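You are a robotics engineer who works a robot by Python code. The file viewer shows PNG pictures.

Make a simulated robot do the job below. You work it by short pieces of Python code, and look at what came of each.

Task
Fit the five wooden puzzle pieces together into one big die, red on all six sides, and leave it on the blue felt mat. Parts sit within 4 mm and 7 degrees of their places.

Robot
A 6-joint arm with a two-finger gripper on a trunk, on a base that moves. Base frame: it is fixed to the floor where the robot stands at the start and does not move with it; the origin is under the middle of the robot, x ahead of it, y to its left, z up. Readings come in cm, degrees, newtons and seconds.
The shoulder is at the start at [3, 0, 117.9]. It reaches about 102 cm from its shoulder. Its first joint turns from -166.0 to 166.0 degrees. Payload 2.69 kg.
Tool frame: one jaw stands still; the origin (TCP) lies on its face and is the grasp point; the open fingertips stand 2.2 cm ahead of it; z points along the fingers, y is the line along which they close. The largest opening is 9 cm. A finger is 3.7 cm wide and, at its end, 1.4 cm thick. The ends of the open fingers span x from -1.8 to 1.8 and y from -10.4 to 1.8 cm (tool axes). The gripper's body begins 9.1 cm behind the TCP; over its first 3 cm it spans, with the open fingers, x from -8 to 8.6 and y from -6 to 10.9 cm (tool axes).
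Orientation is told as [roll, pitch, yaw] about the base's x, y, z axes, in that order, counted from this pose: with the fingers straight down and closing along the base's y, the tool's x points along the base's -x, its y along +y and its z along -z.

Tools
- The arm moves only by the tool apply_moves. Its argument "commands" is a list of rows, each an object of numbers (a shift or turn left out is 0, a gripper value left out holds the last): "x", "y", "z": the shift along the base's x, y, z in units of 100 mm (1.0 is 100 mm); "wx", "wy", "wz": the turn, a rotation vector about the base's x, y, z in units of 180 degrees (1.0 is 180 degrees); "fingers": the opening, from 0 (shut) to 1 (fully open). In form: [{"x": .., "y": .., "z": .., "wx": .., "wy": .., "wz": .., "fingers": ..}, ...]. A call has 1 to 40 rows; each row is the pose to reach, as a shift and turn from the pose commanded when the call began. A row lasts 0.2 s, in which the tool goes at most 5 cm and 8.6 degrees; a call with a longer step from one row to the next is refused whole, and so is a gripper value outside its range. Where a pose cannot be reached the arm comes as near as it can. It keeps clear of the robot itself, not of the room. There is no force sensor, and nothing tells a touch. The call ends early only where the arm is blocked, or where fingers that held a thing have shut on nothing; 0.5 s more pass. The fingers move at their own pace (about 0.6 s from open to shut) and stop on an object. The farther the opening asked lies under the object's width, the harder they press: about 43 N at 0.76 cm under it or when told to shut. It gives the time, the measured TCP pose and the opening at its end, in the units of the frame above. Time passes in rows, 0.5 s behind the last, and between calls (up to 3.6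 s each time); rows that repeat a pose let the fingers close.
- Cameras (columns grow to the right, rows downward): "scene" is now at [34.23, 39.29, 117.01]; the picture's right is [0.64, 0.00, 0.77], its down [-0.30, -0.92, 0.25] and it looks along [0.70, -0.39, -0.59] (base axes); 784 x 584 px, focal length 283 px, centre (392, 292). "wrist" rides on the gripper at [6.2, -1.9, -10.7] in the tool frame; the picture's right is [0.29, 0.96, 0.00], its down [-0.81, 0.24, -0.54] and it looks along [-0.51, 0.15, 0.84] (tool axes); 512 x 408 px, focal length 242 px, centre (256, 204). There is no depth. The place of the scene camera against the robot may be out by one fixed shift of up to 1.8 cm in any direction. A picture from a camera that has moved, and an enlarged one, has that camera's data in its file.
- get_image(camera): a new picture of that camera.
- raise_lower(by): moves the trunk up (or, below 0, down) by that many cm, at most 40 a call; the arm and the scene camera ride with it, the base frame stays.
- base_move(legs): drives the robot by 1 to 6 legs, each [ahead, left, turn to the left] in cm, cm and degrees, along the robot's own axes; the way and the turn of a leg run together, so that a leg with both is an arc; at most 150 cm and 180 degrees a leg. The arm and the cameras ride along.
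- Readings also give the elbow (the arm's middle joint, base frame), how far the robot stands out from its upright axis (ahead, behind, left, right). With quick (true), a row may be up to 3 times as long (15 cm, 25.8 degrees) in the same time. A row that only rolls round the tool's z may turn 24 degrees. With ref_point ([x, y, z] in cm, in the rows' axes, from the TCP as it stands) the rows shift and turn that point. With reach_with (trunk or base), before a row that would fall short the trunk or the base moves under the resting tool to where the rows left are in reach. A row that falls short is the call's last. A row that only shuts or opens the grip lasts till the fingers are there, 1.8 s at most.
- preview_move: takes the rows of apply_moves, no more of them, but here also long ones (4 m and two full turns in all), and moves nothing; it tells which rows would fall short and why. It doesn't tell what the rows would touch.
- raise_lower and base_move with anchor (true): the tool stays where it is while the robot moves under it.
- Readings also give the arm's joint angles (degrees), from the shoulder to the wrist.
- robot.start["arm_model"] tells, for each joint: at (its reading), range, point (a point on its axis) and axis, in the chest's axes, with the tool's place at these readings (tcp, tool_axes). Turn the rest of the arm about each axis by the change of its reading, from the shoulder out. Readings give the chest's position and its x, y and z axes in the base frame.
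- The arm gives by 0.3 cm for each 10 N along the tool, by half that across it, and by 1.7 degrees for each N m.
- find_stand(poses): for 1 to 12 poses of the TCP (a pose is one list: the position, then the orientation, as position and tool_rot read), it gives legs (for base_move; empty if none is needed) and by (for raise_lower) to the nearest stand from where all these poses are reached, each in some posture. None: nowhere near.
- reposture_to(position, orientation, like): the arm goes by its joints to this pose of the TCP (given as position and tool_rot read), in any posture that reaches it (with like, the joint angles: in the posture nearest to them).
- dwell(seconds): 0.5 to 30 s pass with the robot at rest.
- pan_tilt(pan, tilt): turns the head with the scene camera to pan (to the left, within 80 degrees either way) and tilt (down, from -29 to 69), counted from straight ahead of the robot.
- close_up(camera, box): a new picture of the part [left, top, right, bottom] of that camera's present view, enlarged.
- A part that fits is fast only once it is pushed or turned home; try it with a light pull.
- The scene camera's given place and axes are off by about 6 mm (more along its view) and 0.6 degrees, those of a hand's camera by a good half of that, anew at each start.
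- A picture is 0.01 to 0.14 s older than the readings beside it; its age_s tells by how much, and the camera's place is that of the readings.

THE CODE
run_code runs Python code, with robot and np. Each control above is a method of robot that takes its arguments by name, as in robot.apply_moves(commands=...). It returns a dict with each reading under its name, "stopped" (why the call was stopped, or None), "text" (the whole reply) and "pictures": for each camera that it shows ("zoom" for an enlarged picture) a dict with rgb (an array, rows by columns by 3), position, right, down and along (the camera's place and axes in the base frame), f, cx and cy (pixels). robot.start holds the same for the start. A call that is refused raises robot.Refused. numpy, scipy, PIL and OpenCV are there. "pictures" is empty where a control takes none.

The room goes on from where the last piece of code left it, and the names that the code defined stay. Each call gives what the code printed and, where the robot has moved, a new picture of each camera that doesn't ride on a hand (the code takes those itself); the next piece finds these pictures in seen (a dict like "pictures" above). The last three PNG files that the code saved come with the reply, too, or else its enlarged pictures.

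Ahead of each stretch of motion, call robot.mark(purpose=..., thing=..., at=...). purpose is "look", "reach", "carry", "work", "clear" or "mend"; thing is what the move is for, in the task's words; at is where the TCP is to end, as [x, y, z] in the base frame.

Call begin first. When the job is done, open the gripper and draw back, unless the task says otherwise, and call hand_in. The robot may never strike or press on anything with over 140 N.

Request:
begin()

```text
The code runs in /workdir/runs/start0.
t: 0.0
position: [25.48, 32.43, 108.07]
tool_rot: [-0.1, 0.1, -0.1]
finger_gap: 9.01
joint angles: [-55.4, 10.3, 0.0, 127.5, 0.0, 42.2, 55.4]
elbow: [9.65, 9.42, 157.11]
trunk travel left (down, up): [-24.8, 29.2]
robot x, y, heading: [0.22, -0.06, -0.1]
stands out: [35.0, 27.0, 44.1, 27.0]
chest position: [0.24, 0.19, 117.87]
chest axes: [[1.0, 0.0, -0.0014], [0.0, 1.0, -0.0014], [0.0014, 0.0014, 1.0]]
head pan, tilt: [-50.0, 23.0]
at 0 s; pictures: scene
```

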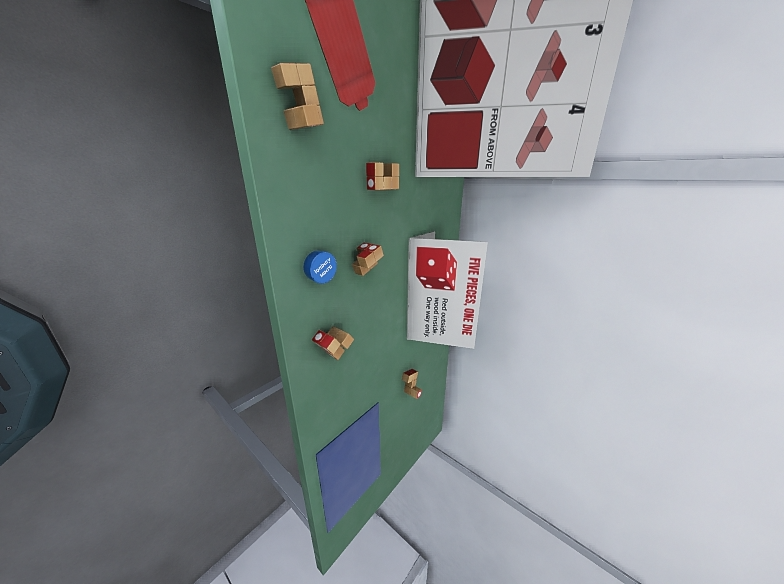

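```python
import json
print({k:v for k,v in robot.start.items() if k not in('pictures',)})
p=robot.start['pictures']['scene']
print({k:v for k,v in p.items() if k!='rgb'})
from PIL import Image
def save(p,name,rot=0,scale=1):
    im=Image.fromarray(p['rgb'] if isinstance(p,dict) else p)
    if rot: im=im.rotate(rot,expand=True)
    if scale!=1: im=im.resize((int(im.width*scale),int(im.height*scale)),Image.LANCZOS)
    im.save(name)
save(p,'s0.png',90,2)
w=robot.get_image(camera='wrist')
print(w['text'])
save(w['pictures']['wrist'],'w0.png')
```

```text
{'stopped': None, 'text': 't: 0.0\nposition: [25.48, 32.43, 108.07]\ntool_rot: [-0.1, 0.1, -0.1]\nfinger_gap: 9.01\njoint angles: [-55.4, 10.3, 0.0, 127.5, 0.0, 42.2, 55.4]\nelbow: [9.65, 9.42, 157.11]\ntrunk travel left (down, up): [-24.8, 29.2]\nrobot x, y, heading: [0.22, -0.06, -0.1]\nstands out: [35.0, 27.0, 44.1, 27.0]\nchest position: [0.24, 0.19, 117.87]\nchest axes: [[1.0, 0.0, -0.0014], [0.0, 1.0, -0.0014], [0.0014, 0.0014, 1.0]]\nhead pan, tilt: [-50.0, 23.0]', 't': 0.0, 'position': [25.48, 32.43, 108.07], 'tool_rot': [-0.1, 0.1, -0.1], 'finger_gap': 9.01, 'joint angles': [-55.4, 10.3, 0.0, 127.5, 0.0, 42.2, 55.4], 'elbow': [9.65, 9.42, 157.11], 'trunk travel left (down, up)': [-24.8, 29.2], 'robot x, y, heading': [0.22, -0.06, -0.1], 'stands out': [35.0, 27.0, 44.1, 27.0], 'chest position': [0.24, 0.19, 117.87], 'chest axes': [[1.0, 0.0, -0.0014], [0.0, 1.0, -0.0014], [0.0014, 0.0014, 1.0]], 'head pan, tilt': [-50.0, 23.0], 'arm_model': {'at': [-55.37, 10.28, 0.0, 127.52, -0.01, 42.17, 55.38], 'range': [[-164.0, 164.0], [-84.0, 118.0], [0.0, 0.0], [2.0, 147.0], [-164.0, 164.0], [-115.0, 115.0], [-172.0, 172.0]], 'point': [[2.86, -0.14, -17.24], [2.84, -0.17, 0.07], [4.05, 1.6, 12.05], [9.11, 8.94, 39.3], [15.35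, 17.98, 33.1], [25.1, 32.08, 14.27], [25.11, 32.09, 7.27]], 'axis': [[0.0014, 0.0014, -1.0], [-0.8228, 0.5683, -0.0003], [0.0, 0.0, 0.0], [-0.8228, 0.5683, -0.0003], [0.3827, 0.5537, -0.7395], [-0.8229, 0.5681, -0.0005], [0.0017, 0.0017, -1.0]], 'slides': [False, False, False, False, False, False, False], 'tcp': [25.14, 32.12, -9.53], 'tool_axes': [[-1.0, -0.0001, -0.0017], [-0.0001, 1.0, 0.0017], [0.0017, 0.0017, -1.0]]}}
{'position': array([ 34.23,  39.29, 117.01]), 'right': array([0.6436, 0.0009, 0.7653]), 'down': array([-0.2986, -0.9205,  0.2522]), 'along': array([ 0.7047, -0.3908, -0.5922]), 'f': 283.3, 'cx': 392.0, 'cy': 292.0, 'age_s': 0.02}
taken
at 0 s; pictures: s0.png, w0.png
```

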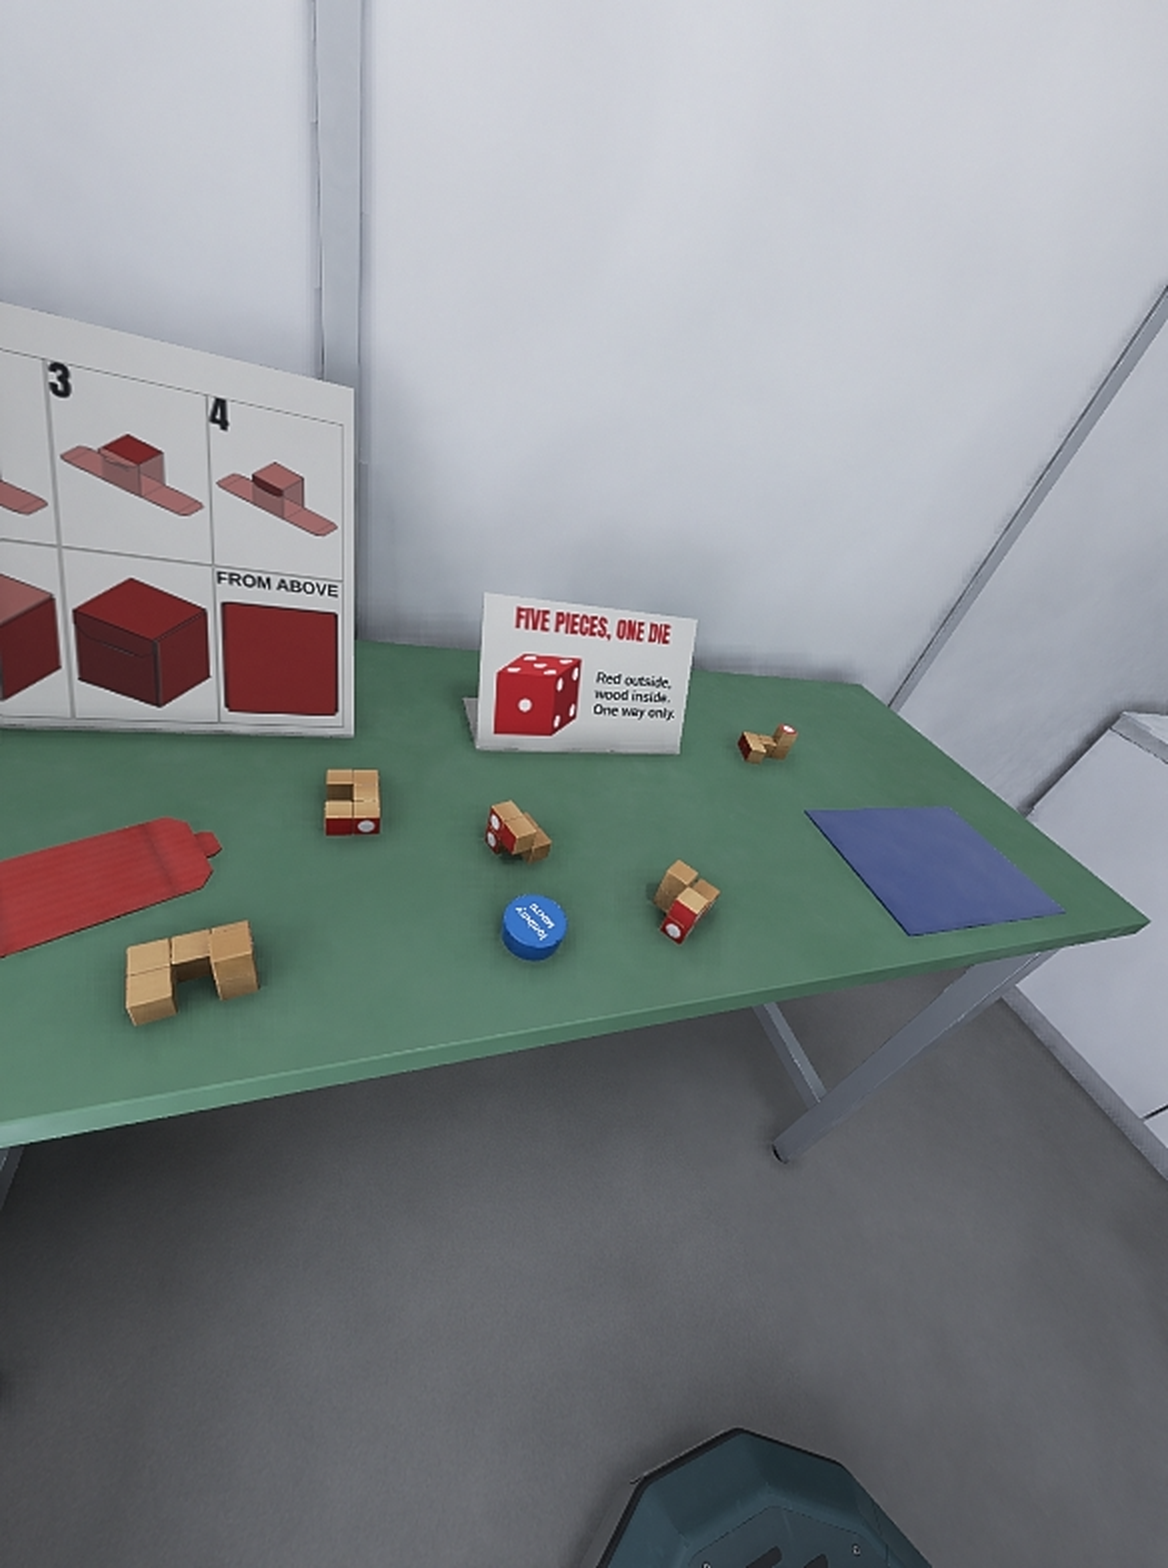

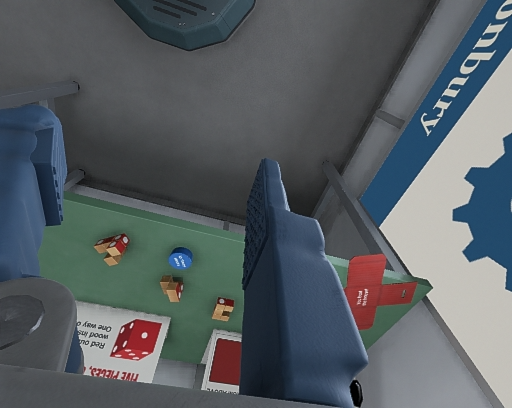

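```python
Z={}
def zoom(cam,cx,cy,h,name,rot=90):
    r=robot.close_up(camera=cam,box=[cx-h,cy-h,cx+h,cy+h])
    p=r['pictures']['zoom']
    Z[name]=p
    save(p,name+'.png',rot)
    return p
for n,(cx,cy,h) in dict(A=(298,96,45),B=(383,176,30),C=(368,259,30),D=(333,342,30),E=(412,384,25),sign=(448,292,65)).items():
    p=zoom('scene',cx,cy,h,n+'0')
    print(n,p['rgb'].shape,{k:v for k,v in p.items() if k!='rgb'})
def montage(names,out,cols=2,size=700,rot=90):
    rows=(len(names)+cols-1)//cols
    M=Image.new('RGB',(cols*size,rows*size))
    for i,n in enumerate(names):
        im=Image.fromarray(Z[n]['rgb']).rotate(rot,expand=True).resize((size,size),Image.LANCZOS)
        M.paste(im,((i%cols)*size,(i//cols)*size))
    M.save(out)
montage(['A0','B0'],'m1.png');montage(['C0','D0'],'m2.png');montage(['E0','sign0'],'m3.png')
```

```text
A (584, 784, 3) {'position': array([ 34.23,  39.29, 117.01]), 'right': array([0.6436, 0.0009, 0.7653]), 'down': array([-0.2986, -0.9205,  0.2522]), 'along': array([ 0.7047, -0.3908, -0.5922]), 'f': 1838.0, 'cx': 1002.0, 'cy': 1563.8, 'age_s': 0.02}
B (584, 784, 3) {'position': array([ 34.23,  39.29, 117.01]), 'right': array([0.6436, 0.0009, 0.7653]), 'down': array([-0.2986, -0.9205,  0.2522]), 'along': array([ 0.7047, -0.3908, -0.5922]), 'f': 2757.0, 'cx': 479.6, 'cy': 1421.1, 'age_s': 0.02}
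C (584, 784, 3) {'position': array([ 34.23,  39.29, 117.01]), 'right': array([0.6436, 0.0009, 0.7653]), 'down': array([-0.2986, -0.9205,  0.2522]), 'along': array([ 0.7047, -0.3908, -0.5922]), 'f': 2757.0, 'cx': 625.6, 'cy': 613.2, 'age_s': 0.02}
D (584, 784, 3) {'position': array([ 34.23,  39.29, 117.01]), 'right': array([0.6436, 0.0009, 0.7653]), 'down': array([-0.2986, -0.9205,  0.2522]), 'along': array([ 0.7047, -0.3908, -0.5922]), 'f': 2757.0, 'cx': 966.3, 'cy': -194.7, 'age_s': 0.02}
E (584, 784, 3) {'position': array([ 34.23,  39.29, 117.01]), 'right': array([0.6436, 0.0009, 0.7653]), 'down': array([-0.2986, -0.9205,  0.2522]), 'along': array([ 0.7047, -0.3908, -0.5922]), 'f': 3308.4, 'cx': 158.4, 'cy': -782.6, 'age_s': 0.02}
sign (584, 784, 3) {'position': array([ 34.23,  39.29, 117.01]), 'right': array([0.6436, 0.0009, 0.7653]), 'down': array([-0.2986, -0.9205,  0.2522]), 'along': array([ 0.7047, -0.3908, -0.5922]), 'f': 1272.5, 'cx': 140.4, 'cy': 292.0, 'age_s': 0.02}
at 0 s; pictures: m1.png, m2.png, m3.png
```

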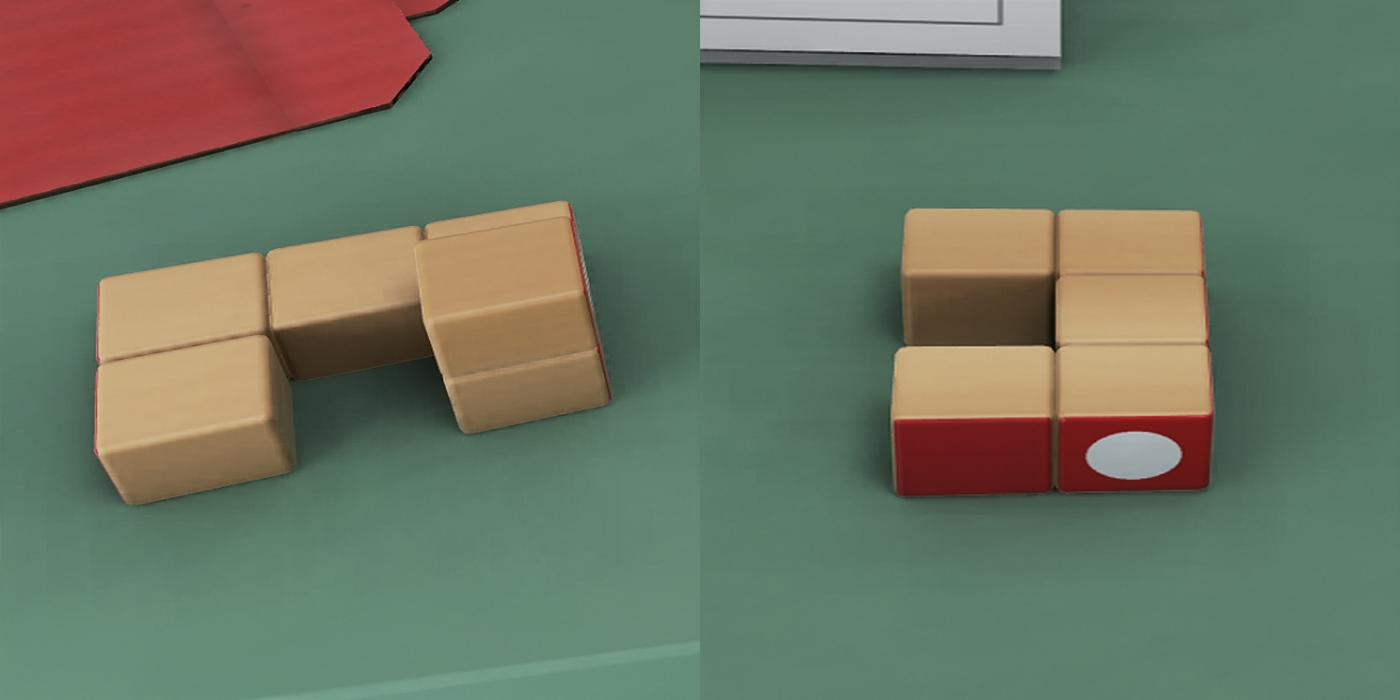

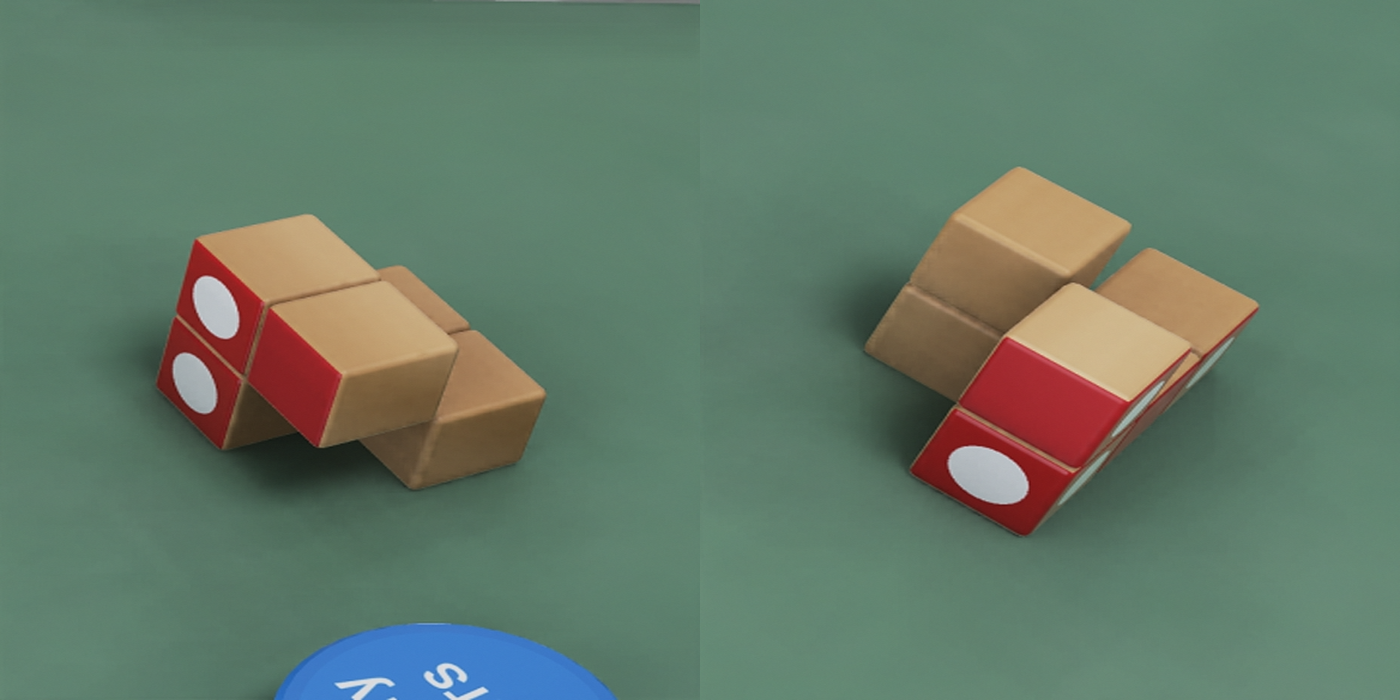

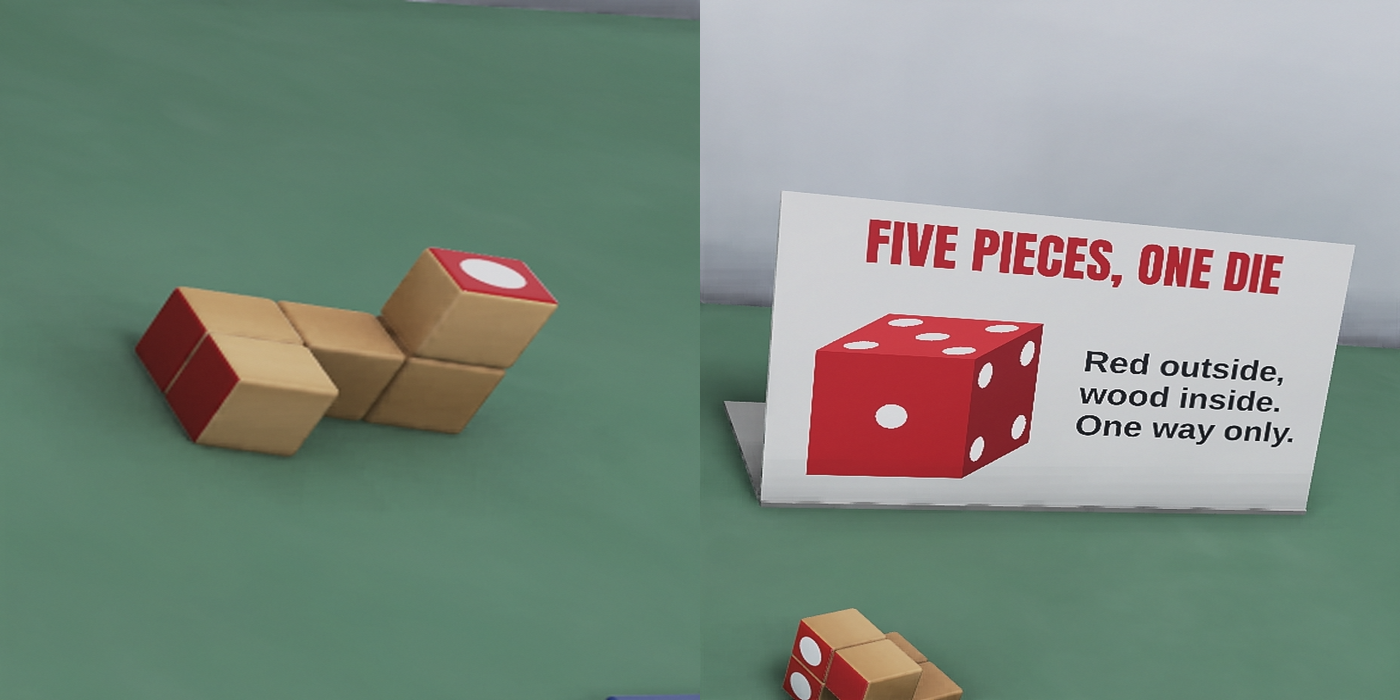

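```python
def montage(names,out,cols=2,rot=90,scale=1):
    ims=[Image.fromarray(Z[n]['rgb']).rotate(rot,expand=True) for n in names]
    ims=[im.resize((int(im.width*scale),int(im.height*scale)),Image.LANCZOS) for im in ims]
    W,H=ims[0].size
    rows=(len(names)+cols-1)//cols
    M=Image.new('RGB',(cols*W,rows*H))
    for i,im in enumerate(ims): M.paste(im,((i%cols)*W,(i//cols)*H))
    M.save(out)
Z['s0']=robot.start['pictures']['scene'];Z['w0']=w['pictures']['wrist']
print({k:v for k,v in Z['w0'].items() if k!='rgb'})
for n,(cx,cy,h) in dict(B=(223,309,34),C=(173,288,34),D=(112,249,34),box=(380,290,50)).items():
    p=zoom('wrist',cx,cy,h,n+'w0',180)
    print(n,p['rgb'].shape,{k:v for k,v in p.items() if k!='rgb'})
montage(['Bw0','Cw0','Dw0','boxw0'],'m1.png',rot=180,scale=1.5)
```

```text
{'position': array([ 19.41,  30.69, 118.64]), 'right': array([-2.875e-01,  9.578e-01, -9.000e-04]), 'down': array([0.8093, 0.2435, 0.5346]), 'along': array([ 0.5123,  0.1529, -0.8451]), 'f': 241.6, 'cx': 256.0, 'cy': 204.0, 'age_s': 0.041}
B (408, 512, 3) {'position': array([ 19.41,  30.69, 118.64]), 'right': array([-2.875e-01,  9.578e-01, -9.000e-04]), 'down': array([0.8093, 0.2435, 0.5346]), 'along': array([ 0.5123,  0.1529, -0.8451]), 'f': 1449.6, 'cx': 454.0, 'cy': -426.0, 'age_s': 0.041}
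C (408, 512, 3) {'position': array([ 19.41,  30.69, 118.64]), 'right': array([-2.875e-01,  9.578e-01, -9.000e-04]), 'down': array([0.8093, 0.2435, 0.5346]), 'along': array([ 0.5123,  0.1529, -0.8451]), 'f': 1449.6, 'cx': 754.0, 'cy': -300.0, 'age_s': 0.041}
D (408, 512, 3) {'position': array([ 19.41,  30.69, 118.64]), 'right': array([-2.875e-01,  9.578e-01, -9.000e-04]), 'down': array([0.8093, 0.2435, 0.5346]), 'along': array([ 0.5123,  0.1529, -0.8451]), 'f': 1449.6, 'cx': 1120.0, 'cy': -66.0, 'age_s': 0.041}
box (408, 512, 3) {'position': array([ 19.41,  30.69, 118.64]), 'right': array([-2.875e-01,  9.578e-01, -9.000e-04]), 'down': array([0.8093, 0.2435, 0.5346]), 'along': array([ 0.5123,  0.1529, -0.8451]), 'f': 985.7, 'cx': -249.9, 'cy': -146.9, 'age_s': 0.041}
at 0 s; pictures: Dw0.png, boxw0.png, m1.png
```

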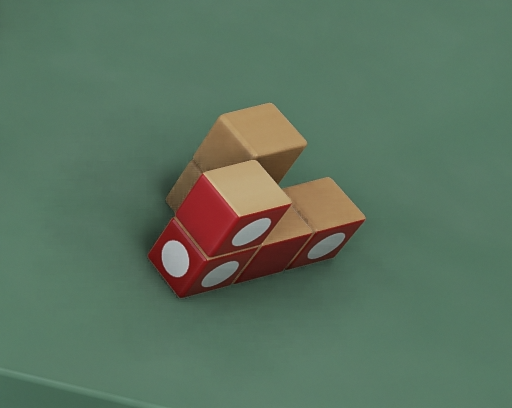

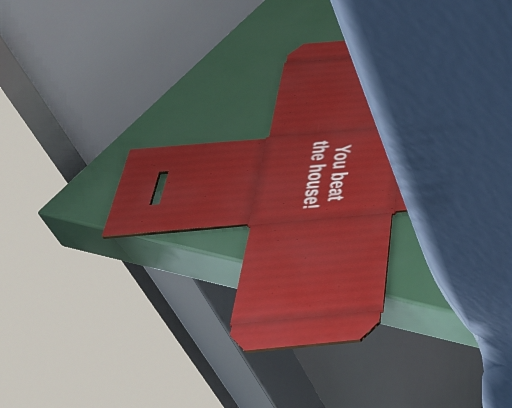

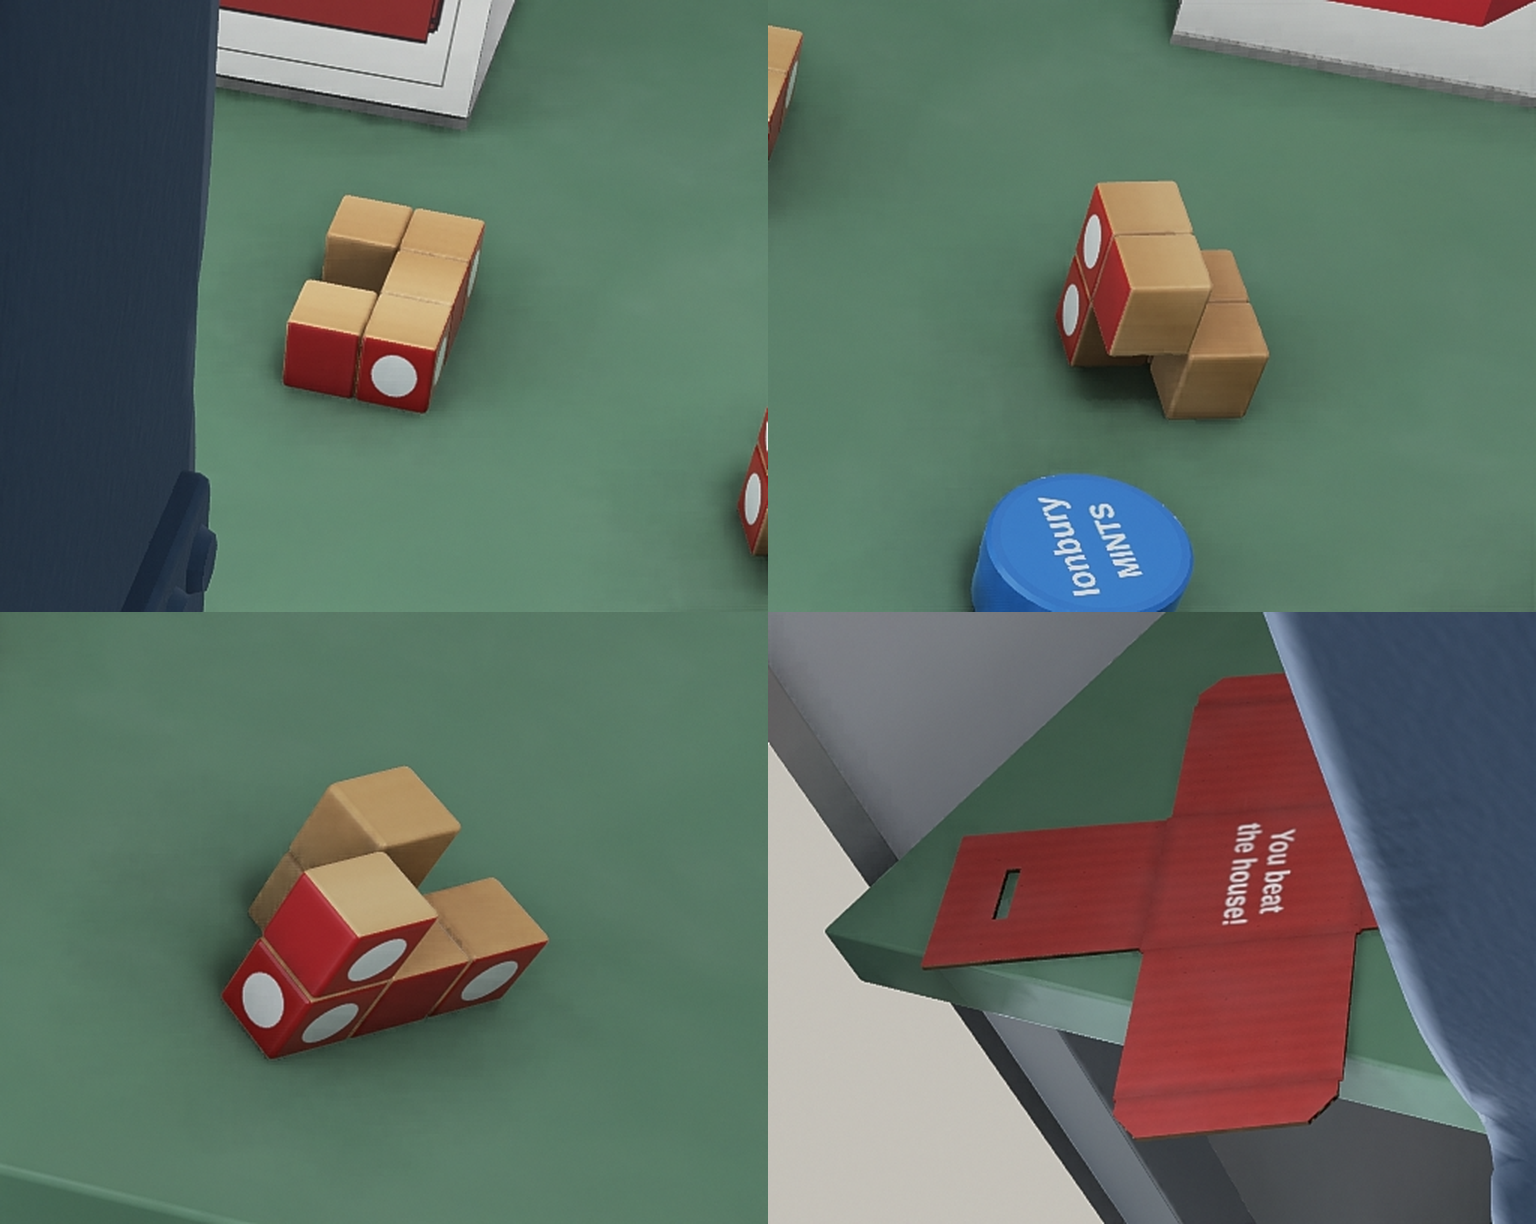

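```python
montage(['A0','B0'],'m1.png');montage(['C0','D0'],'m2.png');montage(['E0','sign0'],'m3.png')
```

```text
at 0 s; pictures: m1.png, m2.png, m3.png
```

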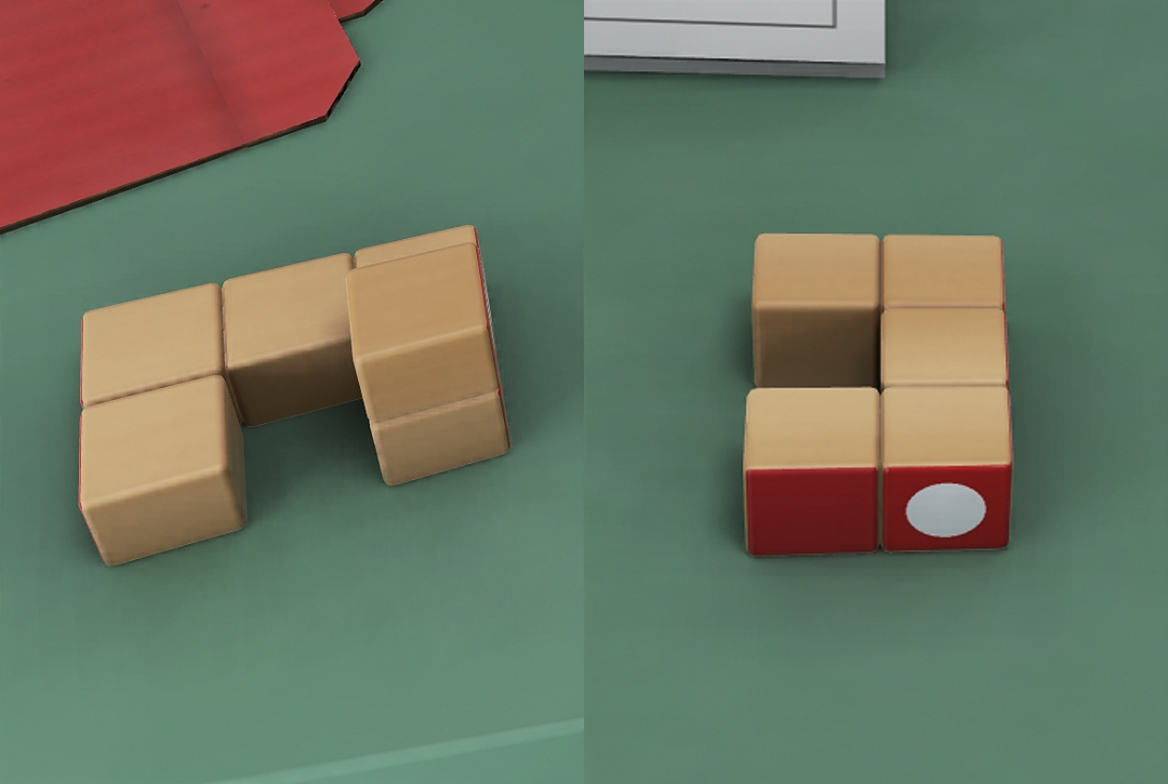

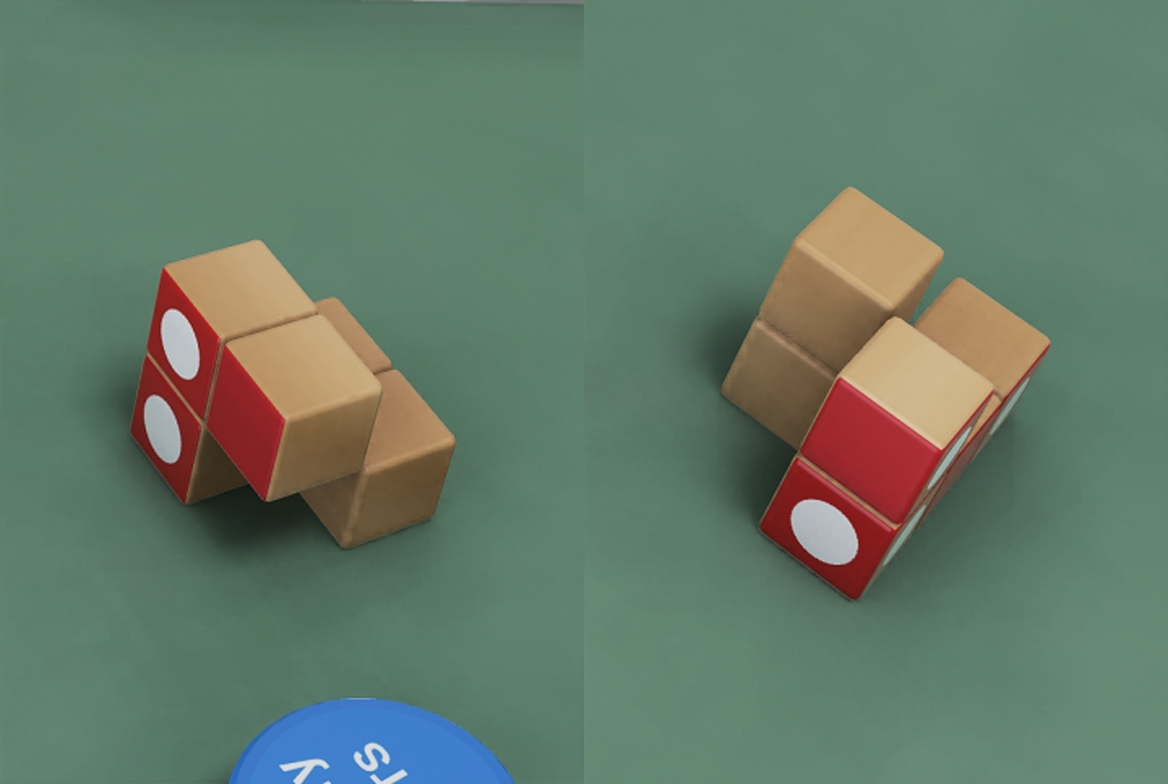

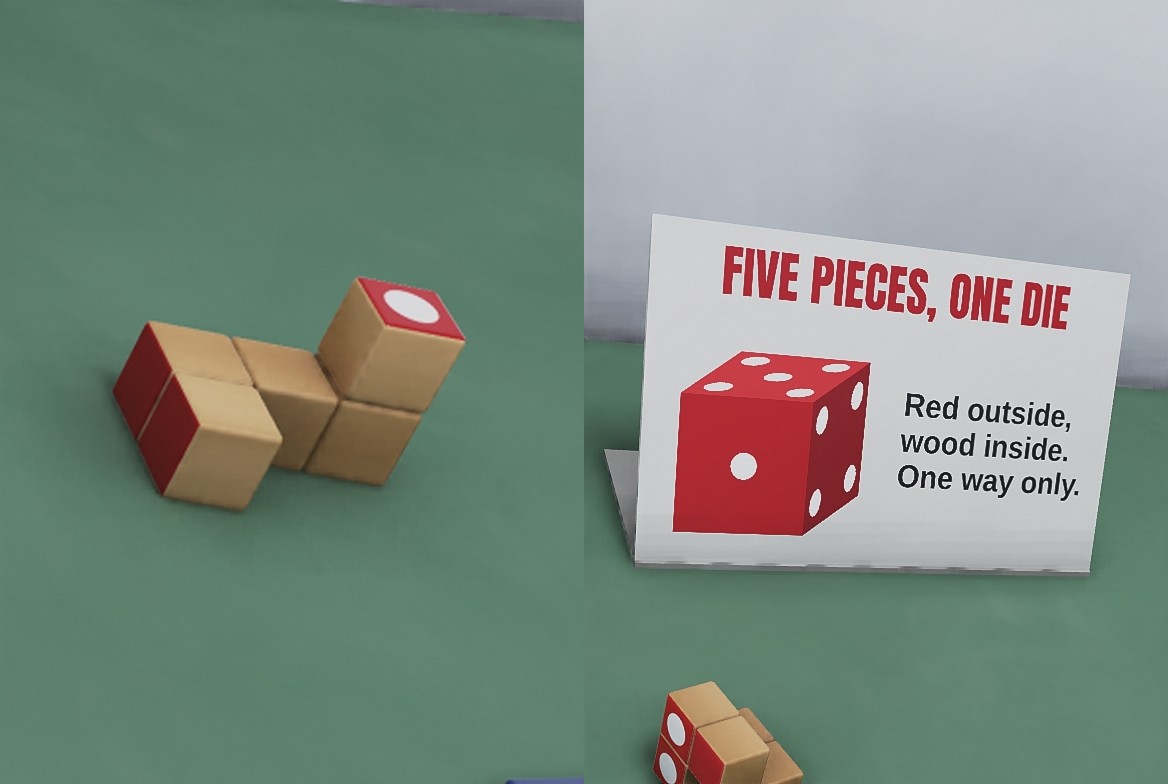

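```python
from scipy.optimize import least_squares
from scipy.spatial.transform import Rotation as Rot
import itertools, cv2
def proj(p,P):
    d=np.atleast_2d(P)-p['position']
    z=d@p['along']
    return np.stack([p['cx']+p['f']*(d@p['right'])/z,p['cy']+p['f']*(d@p['down'])/z],-1)
def ray(p,u,v):
    d=p['along']+p['right']*(u-p['cx'])/p['f']+p['down']*(v-p['cy'])/p['f']
    return d/np.linalg.norm(d)
def hit(p,u,v,z):
    d=ray(p,u,v);return p['position']+d*(z-p['position'][2])/d[2]
CELLS=dict(A=[(0,0,0),(0,2,0),(1,0,0),(1,1,0),(1,2,0),(0,0,1)],
 B=[(0,0,0),(0,1,0),(1,0,0),(2,0,0),(2,1,0)],
 C=[(1,1,0),(1,1,1),(0,1,1),(1,0,0),(0,0,0)],
 D=[(0,0,0),(1,0,0),(2,0,0),(0,0,1),(1,1,0),(1,1,1)],
 E=[(1,0,0),(1,1,0),(1,2,0),(0,2,0),(1,0,1)])
def un90(d,ox=0): return {k:(784-v[1],v[0]-ox) for k,v in d.items()}
def un180(d,ox=0,oy=0): return {k:(512-(v[0]-ox)/1.5,408-(v[1]-oy)/1.5) for k,v in d.items()}
obs={}
obs['A','A0']=un90({(0,3,1):(79,508),(0,3,0):(106,568),(0,2,0):(247,528),(0,2,1):(232,470),(2,3,1):(83,313),(2,0,1):(476,224),(0,0,0):(511,453),(0,1,0):(386,487),(0,0,2):(490,325),(0,1,2):(360,358),(1,1,2):(346,271),(1,0,2):(477,243)})
obs['B','B0']=un90({(0,2,1):(745,468),(0,2,0):(748,556),(0,0,0):(1009,549),(0,0,1):(1013,464),(3,0,1):(1002,236),(3,2,1):(757,233)},584)
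obs['C','C0']=un90({(2,2,2):(164,265),(2,1,2):(260,238),(0,2,2):(285,419),(0,1,2):(383,388),(0,2,1):(268,503),(2,2,0):(130,432),(1,2,0):(187,505),(0,1,0):(344,550),(0,0,0):(433,518),(0,0,1):(457,441)})
obs['D','D0']=un90({(0,0,0):(857,602),(0,1,0):(758,529),(0,1,2):(837,377),(0,0,2):(942,449),(1,0,2):(996,386),(1,1,2):(895,315),(3,0,1):(1051,340),(3,1,1):(959,276),(2,2,2):(850,185),(2,1,2):(945,251),(1,2,2):(796,240),(1,2,0):(720,392)},584)
obs['E','E0']=un90({(2,3,1):(149,321),(2,3,0):(112,392),(0,3,0):(163,497),(0,2,0):(245,512),(0,2,1):(283,438),(0,3,1):(201,421),(1,0,0):(384,487),(1,0,2):(467,340),(2,0,2):(433,290),(2,1,2):(359,277),(1,1,2):(387,326)})
obs['B','Bw0']=un180({(0,2,1):(287,321),(0,2,0):(283,385),(0,0,0):(429,414),(0,0,1):(437,349),(3,0,1):(486,220),(3,2,1):(344,194)})
obs['C','Cw0']=un180({(2,2,2):(1098,182),(2,1,2):(1176,180),(0,2,2):(1130,287),(0,1,2):(1212,287),(0,2,1):(1110,355),(0,1,0):(1167,419),(0,0,0):(1245,418),(0,0,1):(1269,353),(1,2,0):(1071,366)},768)
obs['D','Dw0']=un180({(0,0,0):(270,1060),(0,1,0):(221,996),(0,0,2):(356,938),(1,0,2):(438,917),(1,1,2):(385,851),(0,1,2):(305,870),(3,0,1):(549,938),(3,1,1):(496,877),(3,0,0):(503,1000),(2,2,2):(408,765),(2,1,2):(462,826),(1,2,2):(331,784)},0,612)
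def Rz(a): return Rot.from_euler('z',a,degrees=True).as_matrix()
N='ABCDE'
def res(x):
    s,zt=x[:2];out=[]
    for (n,im),d in obs.items():
        i=N.index(n);px,py,a=x[2+3*i:5+3*i]
        P=np.array(list(d.keys()))*s@Rz(a).T+[px,py,zt]
        p=dict(Z[im])
        if 'w' not in im: p['position']=p['position']+x[-3:]
        out.append(((proj(p,P)-np.array(list(d.values())))/p['f']*1000).ravel())
    out.append(x[-3:]/1.0)
    return np.concatenate(out)
x0=[3,75]
for n in N:
    d=obs[n,n+'0'];u,v=np.mean(list(d.values()),0);h=hit(Z[n+'0'],u,v,75);x0+=[h[0],h[1],0]
r=least_squares(res,x0+[0,0,0]);print(r.x[:2],r.x[-3:],np.sqrt(np.mean(r.fun**2)));print(r.x[2:-3].reshape(5,3))
fit0=r.x
zt=r.x[1]
for nm,pts in dict(mat=[(378,403),(380,475),(327,531),(316,454)],table=[(322,574),(442,431),(213,0)],mint=[(320,267)],sign=[(408,238),(407,340)],board=[(415,177)]).items():
    print(nm,[hit(Z['s0'],u,v,zt).round(1) for u,v in pts])
```

```text
[ 1.90978546 82.6777796 ] [ 0.13026931 -0.519065   -0.89108611] 1.2262173833706786
[[ 55.42868341  43.25136242  12.11140612]
 [ 68.07724576  36.16661844  -0.70485596]
 [ 64.61073888  23.13558296  19.0336157 ]
 [ 54.82015298  15.05416753 -55.87772238]
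 [ 76.90428249 -11.39378517 -14.72834104]]
mat [array([70.2, -9.3, 82.7]), array([ 70.3, -34. ,  82.7]), array([ 53.1, -32.9,  82.7]), array([53.2, -8.9, 82.7])]
table [array([ 50.3, -45.4,  82.7]), array([103.4, -47.4,  82.7]), array([49.8, 53.6, 82.7])]
mint [array([58.3, 26.1, 82.7])]
sign [array([80.1, 26.9, 82.7]), array([80.7,  2.4, 82.7])]
board [array([81.9, 38.4, 82.7])]
at 0 s; pictures: none, as the robot has not moved
```

```python
ROTS=[np.array(m).round().astype(int) for m in Rot.create_group('O').as_matrix()]
X,Y,Zz=(1,0,0),(0,1,0),(0,0,1);mX,mY,mZ=(-1,0,0),(0,-1,0),(0,0,-1)
RED=dict(A=[((0,2,0),Y),((1,2,0),Y),((0,0,0),mY),((1,0,0),mY),((0,0,1),mY)],
 B=[((0,0,0),mX),((0,1,0),mX),((0,0,0),mY),((1,0,0),mY),((2,0,0),mY)],
 C=[((1,1,0),Y),((1,1,1),Y),((0,1,1),Y)],
 D=[((0,0,0),mX),((0,0,1),mX),((0,0,0),mY),((2,0,0),mY)],
 E=[((1,2,0),Y),((0,2,0),Y),((1,0,1),Zz)])
WOOD=dict(A=[((0,0,1),Zz),((0,0,0),mX)],B=[((0,0,0),Zz)],C=[((1,1,1),Zz),((0,1,1),mX)],D=[((0,0,1),Zz)],E=[((0,2,0),mX)])
def placements(n,usecol=True):
    out=[];c=np.array(CELLS[n])
    for ri,R in enumerate(ROTS):
        q=c@R.T
        for t in itertools.product(range(-4,5),repeat=3):
            w=q+t
            if np.abs(w).max()>1: continue
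            def outside(cell,d): return np.abs(R@np.array(cell)+t+R@np.array(d)).max()>1
            if usecol and not(all(outside(*f) for f in RED[n]) and not any(outside(*f) for f in WOOD[n])): continue
            out.append((ri,t,frozenset(map(tuple,w))))
    return out
PL={n:placements(n) for n in N}
print({n:len(v) for n,v in PL.items()})
I=[i for i,R in enumerate(ROTS) if (R==np.eye(3)).all()][0]
sols=[]
def rec(k,used,ch):
    if k==5: sols.append(ch);return
    for pl in PL[N[k]]:
        if k==0 and pl[0]!=I: continue
        if not(pl[2]&used): rec(k+1,used|pl[2],ch+[pl])
rec(0,frozenset(),[])
print(len(sols))
for s in sols:
    G={}
    for n,pl in zip(N,s):
        for c in pl[2]: G[c]=n
        print(n,ROTS[pl[0]].tolist(),pl[1],'up->',ROTS[pl[0]]@[0,0,1])
    for k in(-1,0,1):
        print('layer',k)
        for i in (1,0,-1): print(' '.join(G[i,j,k] for j in(1,0,-1)))
```

```text
{'A': 24, 'B': 48, 'C': 24, 'D': 24, 'E': 24}
1
A [[1, 0, 0], [0, 1, 0], [0, 0, 1]] (0, -1, -1) up-> [0 0 1]
B [[1, 0, 0], [0, -1, 0], [0, 0, -1]] (-1, 1, 1) up-> [ 0  0 -1]
C [[0, -1, 0], [-1, 0, 0], [0, 0, -1]] (0, 0, 1) up-> [ 0  0 -1]
D [[0, 1, 0], [-1, 0, 0], [0, 0, 1]] (-1, 1, -1) up-> [0 0 1]
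E [[1, 0, 0], [0, 1, 0], [0, 0, 1]] (0, -1, 0) up-> [0 0 1]
layer -1
A A A
A D A
D D D
layer 0
E E E
E D A
D C C
layer 1
B B E
B C C
B B C
at 0 s; pictures: none, as the robot has not moved
```

```python
zoom('wrist',275,235,90,'f1',0);zoom('wrist',60,180,90,'f2',0)
montage(['f2','f1'],'m1.png',rot=0,scale=1.6)
AM=robot.start['arm_model']
AT=np.array(AM['at']);PT=np.array(AM['point']);AX=np.array(AM['axis']);RG=np.array(AM['range'])
def fk(q,allp=False):
    R=np.eye(3);t=np.zeros(3);pts=[]
    for k in range(7):
        pts.append(R@PT[k]+t)
        if k==2: continue
        Rk=Rot.from_rotvec(AX[k]/np.linalg.norm(AX[k])*np.radians(q[k]-AT[k])).as_matrix()
        t=t+R@(PT[k]-Rk@PT[k]);R=R@Rk
    out=(R@np.array(AM['tcp'])+t,R@np.array(AM['tool_axes']).T)
    return out+(np.array(pts),) if allp else out
def ik(p,R,chest,q0):
    idx=[0,1,3,4,5,6]
    def f(x):
        q=np.zeros(7);q[idx]=x;a,b=fk(q)
        return np.r_[a+chest-p,30*Rot.from_matrix(b@R.T).as_rotvec()]
    r=least_squares(f,np.array(q0)[idx]);q=np.zeros(7);q[idx]=r.x
    return q,np.linalg.norm(r.fun)
R0=np.diag([-1.,1,-1])
def Rtool(rpy): return Rot.from_euler('xyz',rpy,degrees=True).as_matrix()@R0
def rpy(R): return Rot.from_matrix(R@R0.T).as_euler('xyz',degrees=True)
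def T(yaw,pitch=0): return Rtool([0,pitch,yaw])
print(T(90,45).round(2))
for base in [(17,10),(15,0),(17,-5)]:
    ch=np.array([base[0],base[1],117.9]);print(base)
    for nm,p,R in [('A',(57,46,85),T(12)),('A2',(57,46,85),T(-168)),('D',(58,13,85),T(34)),('E',(79,-9,87),T(-15)),('die',(62,-18,85),T(90)),('die',(62,-18,85),T(-90)),
      ('C1',(64,24,86),T(109,-45)),('C1b',(64,5,86),T(90,45)),('C2',(64,5,86),T(90,-45)),('Cp',(62,-18,90),T(90,45)),('B1',(68,38,86),T(90,-45)),('Bp',(62,-18,90),T(180,45))]:
        q,e=ik(np.array(p),R,ch,[0,40,0,90,0,50,0]);print(nm,q.round(0),round(e,2))
```

```text
Traceback (most recent call last):
  File "code7", line 1, in <module>
    zoom('wrist',275,235,90,'f1',0);zoom('wrist',60,180,90,'f2',0)
                                    ~~~~^^^^^^^^^^^^^^^^^^^^^^^^^^
  File "code2", line 3, in zoom
    r=robot.close_up(camera=cam,box=[cx-h,cy-h,cx+h,cy+h])
Refused: -30 is not a number from 0 to 512
at 0 s; pictures: f1.png
```

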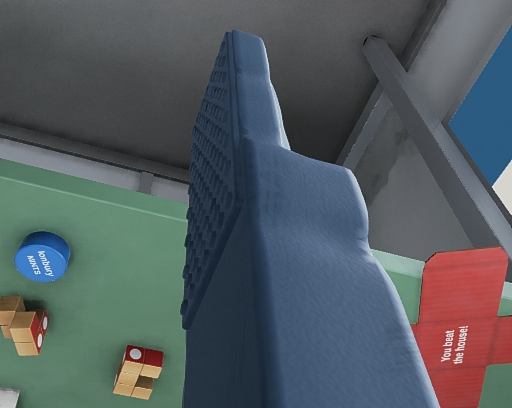

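```python
zoom('wrist',90,200,90,'f2',0)
montage(['f2','f1'],'m1.png',rot=0,scale=1.6)
AM=robot.start['arm_model']
AT=np.array(AM['at']);PT=np.array(AM['point']);AX=np.array(AM['axis']);RG=np.array(AM['range'])
def fk(q,allp=False):
    R=np.eye(3);t=np.zeros(3);pts=[]
    for k in range(7):
        pts.append(R@PT[k]+t)
        if k==2: continue
        Rk=Rot.from_rotvec(AX[k]/np.linalg.norm(AX[k])*np.radians(q[k]-AT[k])).as_matrix()
        t=t+R@(PT[k]-Rk@PT[k]);R=R@Rk
    out=(R@np.array(AM['tcp'])+t,R@np.array(AM['tool_axes']).T)
    return out+(np.array(pts),) if allp else out
def ik(p,R,chest,q0):
    idx=[0,1,3,4,5,6]
    def f(x):
        q=np.zeros(7);q[idx]=x;a,b=fk(q)
        return np.r_[a+chest-p,30*Rot.from_matrix(b@R.T).as_rotvec()]
    r=least_squares(f,np.array(q0)[idx]);q=np.zeros(7);q[idx]=r.x
    return q,np.linalg.norm(r.fun)
R0=np.diag([-1.,1,-1])
def Rtool(rpy): return Rot.from_euler('xyz',rpy,degrees=True).as_matrix()@R0
def rpy(R): return Rot.from_matrix(R@R0.T).as_euler('xyz',degrees=True)
def T(yaw,pitch=0): return Rtool([0,pitch,yaw])
print(T(90,45).round(2))
for base in [(17,10),(17,-5)]:
    ch=np.array([base[0],base[1],117.9]);print(base)
    for nm,p,R in [('A',(57,46,85),T(12)),('A2',(57,46,85),T(-168)),('D',(58,13,85),T(34)),('E',(79,-9,87),T(-15)),('die',(62,-18,85),T(90)),('die',(62,-18,85),T(-90)),
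      ('C1',(64,24,86),T(109,-45)),('C1b',(64,5,86),T(90,45)),('C2',(64,5,86),T(90,-45)),('Cp',(62,-18,90),T(90,45)),('B1',(68,38,86),T(90,-45)),('Bp',(62,-18,90),T(180,45))]:
        q,e=ik(np.array(p),R,ch,[0,40,0,90,0,50,0]);print(nm,q.round(0),round(e,2))
# finger outline in the tool frame
Rt=Rtool(robot.start['tool_rot']);pt=np.array(robot.start['position'])
def intool(p,pt,Rt):
    q=dict(p);q['position']=Rt.T@(p['position']-pt)
    for k in('right','down','along'): q[k]=Rt.T@p[k]
    return q
c=intool(Z['f1'],pt,Rt);print({k:c[k] for k in('position','right','down','along')})
for u,v in [(228,32),(197,105),(190,150),(181,315),(187,328),(237,195),(235,140),(243,205)]:
    d=ray(c,u,v);print((u,v),(c['position']+d*(0-c['position'][1])/d[1]).round(2))
```

```text
[[-0.   -1.   -0.  ]
 [-0.71  0.   -0.71]
 [ 0.71  0.   -0.71]]
(17, 10)
A [-44.  49.   0. 107.  -0.  24.  32.] 0.0
A2 [-44.  49.   0. 107.  -0.  24. 212.] 0.0
D [ -5.  42.   0. 131.  -1.   7. -29.] 0.0
E [18. 56.  0. 86. -0. 38. -3.] 0.0
die [  33.   48.    0.  110.   -0.   22. -123.] 0.0
die [ 33.  48.   0. 110.  -0.  22.  57.] 0.0
C1 [   2.   55.    0.  109.   56.   52. -161.] 0.0
C1b [-15.  54.   0. 116. -65.  49. -14.] 0.0
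C2 [  26.   55.    0.  110.   52.   53. -163.] 0.0
Cp [ 15.  47.   0. 122. -93.  43. -16.] 0.0
B1 [ -13.   55.    0.  109.   87.   44. -158.] 0.0
Bp [ 48.  45.   0. 132. 130.  43.   4.] 0.0
(17, -5)
A [-54.  59.   0.  82.   0.  39.  42.] 0.0
A2 [-54.  59.   0.  82.   0.  39. 222.] 0.0
D [-25.  44.   0. 125.  -0.  12.  -8.] 0.0
E [ 4. 53.  0. 92. -0. 35. 11.] 0.0
die [  17.   44.    0.  122.   -0.   14. -107.] 0.0
die [ 17.  44.   0. 122.  -0.  14.  73.] 0.0
C1 [ -15.   56.    0.  105.   69.   49. -156.] 0.0
C1b [-31.  57.   0. 105. -46.  57. -19.] 0.0
C2 [   9.   53.    0.  118.   73.   47. -168.] 0.0
Cp [ -5.  47.   0. 124. -75.  47. -13.] 0.0
B1 [-29.  59.   0.  99. -87. -38.  33.] 0.0
Bp [ 27.  44.   0. 146. 157.  54.  -6.] 0.0
{'position': array([  6.08539276,  -1.76901844, -10.55632363]), 'right': array([ 2.89169226e-01,  9.57297753e-01, -2.66101935e-04]), 'down': array([-0.8079395 ,  0.24397624, -0.53643757]), 'along': array([-0.51350656,  0.15526708,  0.84393534])}
(228, 32) [1.47 0.   1.69]
(197, 105) [-1.31  0.    2.9 ]
(190, 150) [-1.85  0.    1.4 ]
(181, 315) [-1.74  0.   -4.02]
(187, 328) [-1.24  0.   -4.67]
(237, 195) [ 1.43  0.   -4.39]
(235, 140) [ 1.49  0.   -3.02]
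(243, 205) [ 1.64  0.   -4.84]
at 0 s; pictures: f2.png, m1.png
```

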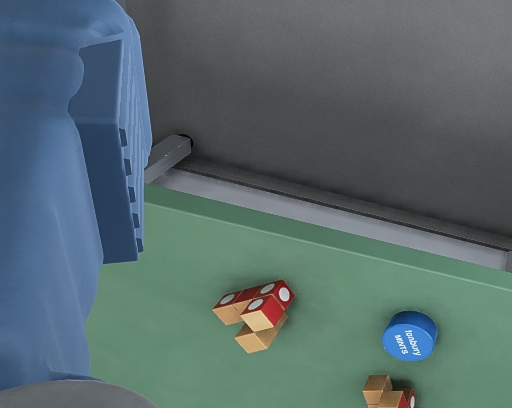

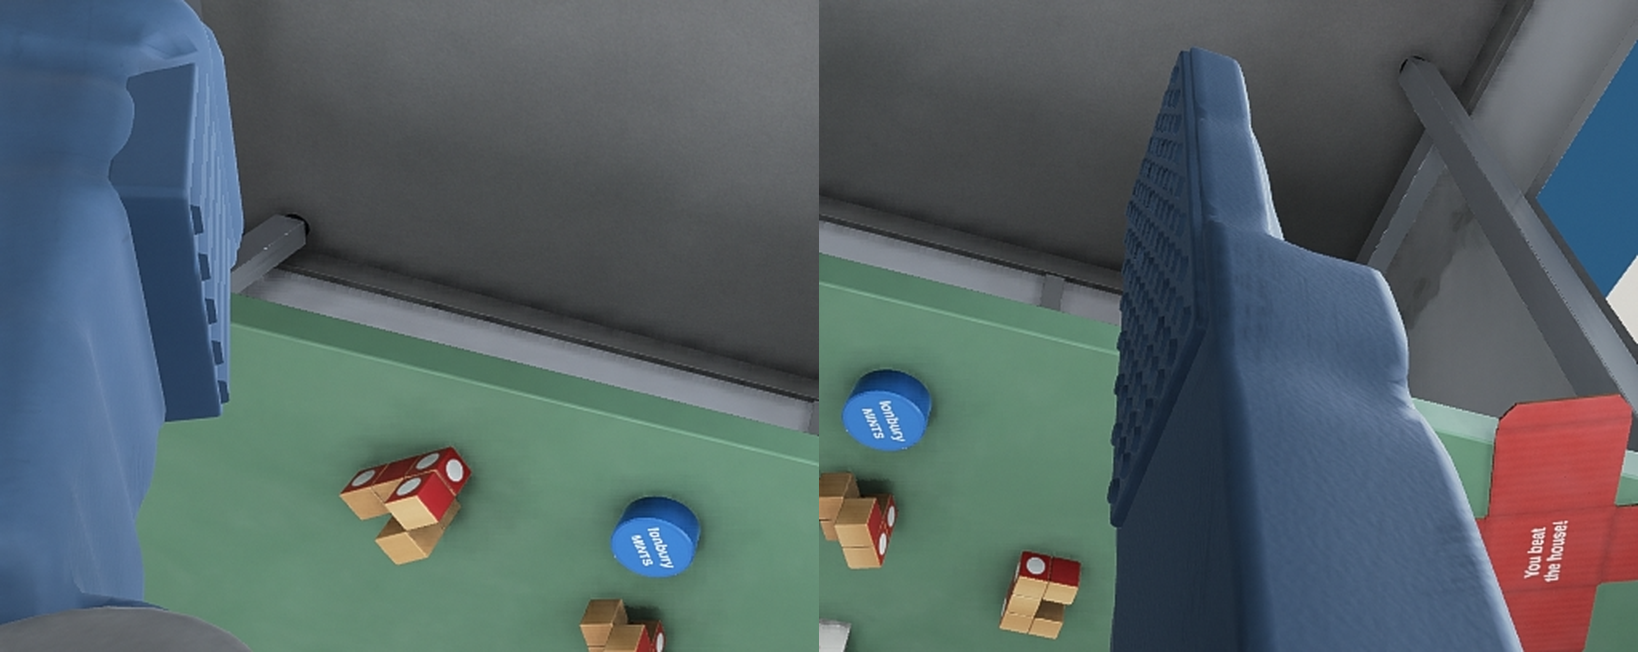

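```python
ST={}
for k in Z: ST[k]=robot.start
robot.mark(purpose='reach',thing='first wooden puzzle piece',at=[57,46,96])
r=robot.base_move(legs=[[15,8,0]]);print(r['text']);last=r
```

```text
t: 1.8
position: [40.58, 40.37, 108.04]
tool_rot: [-0.2, 0.2, -0.2]
finger_gap: 9.01
joint angles: [-55.3, 10.4, 0.0, 127.4, 0.0, 42.3, 55.3]
elbow: [24.46, 17.27, 157.18]
trunk travel left (down, up): [-24.8, 29.2]
robot x, y, heading: [14.76, 7.78, -0.1]
stands out: [35.1, 27.0, 44.2, 27.0]
chest position: [15.12, 8.06, 117.86]
chest axes: [[1.0, -0.0014, -0.0018], [0.0014, 1.0, -0.0017], [0.0018, 0.0017, 1.0]]
head pan, tilt: [-50.0, 23.0]
at 2 s; pictures: scene
```

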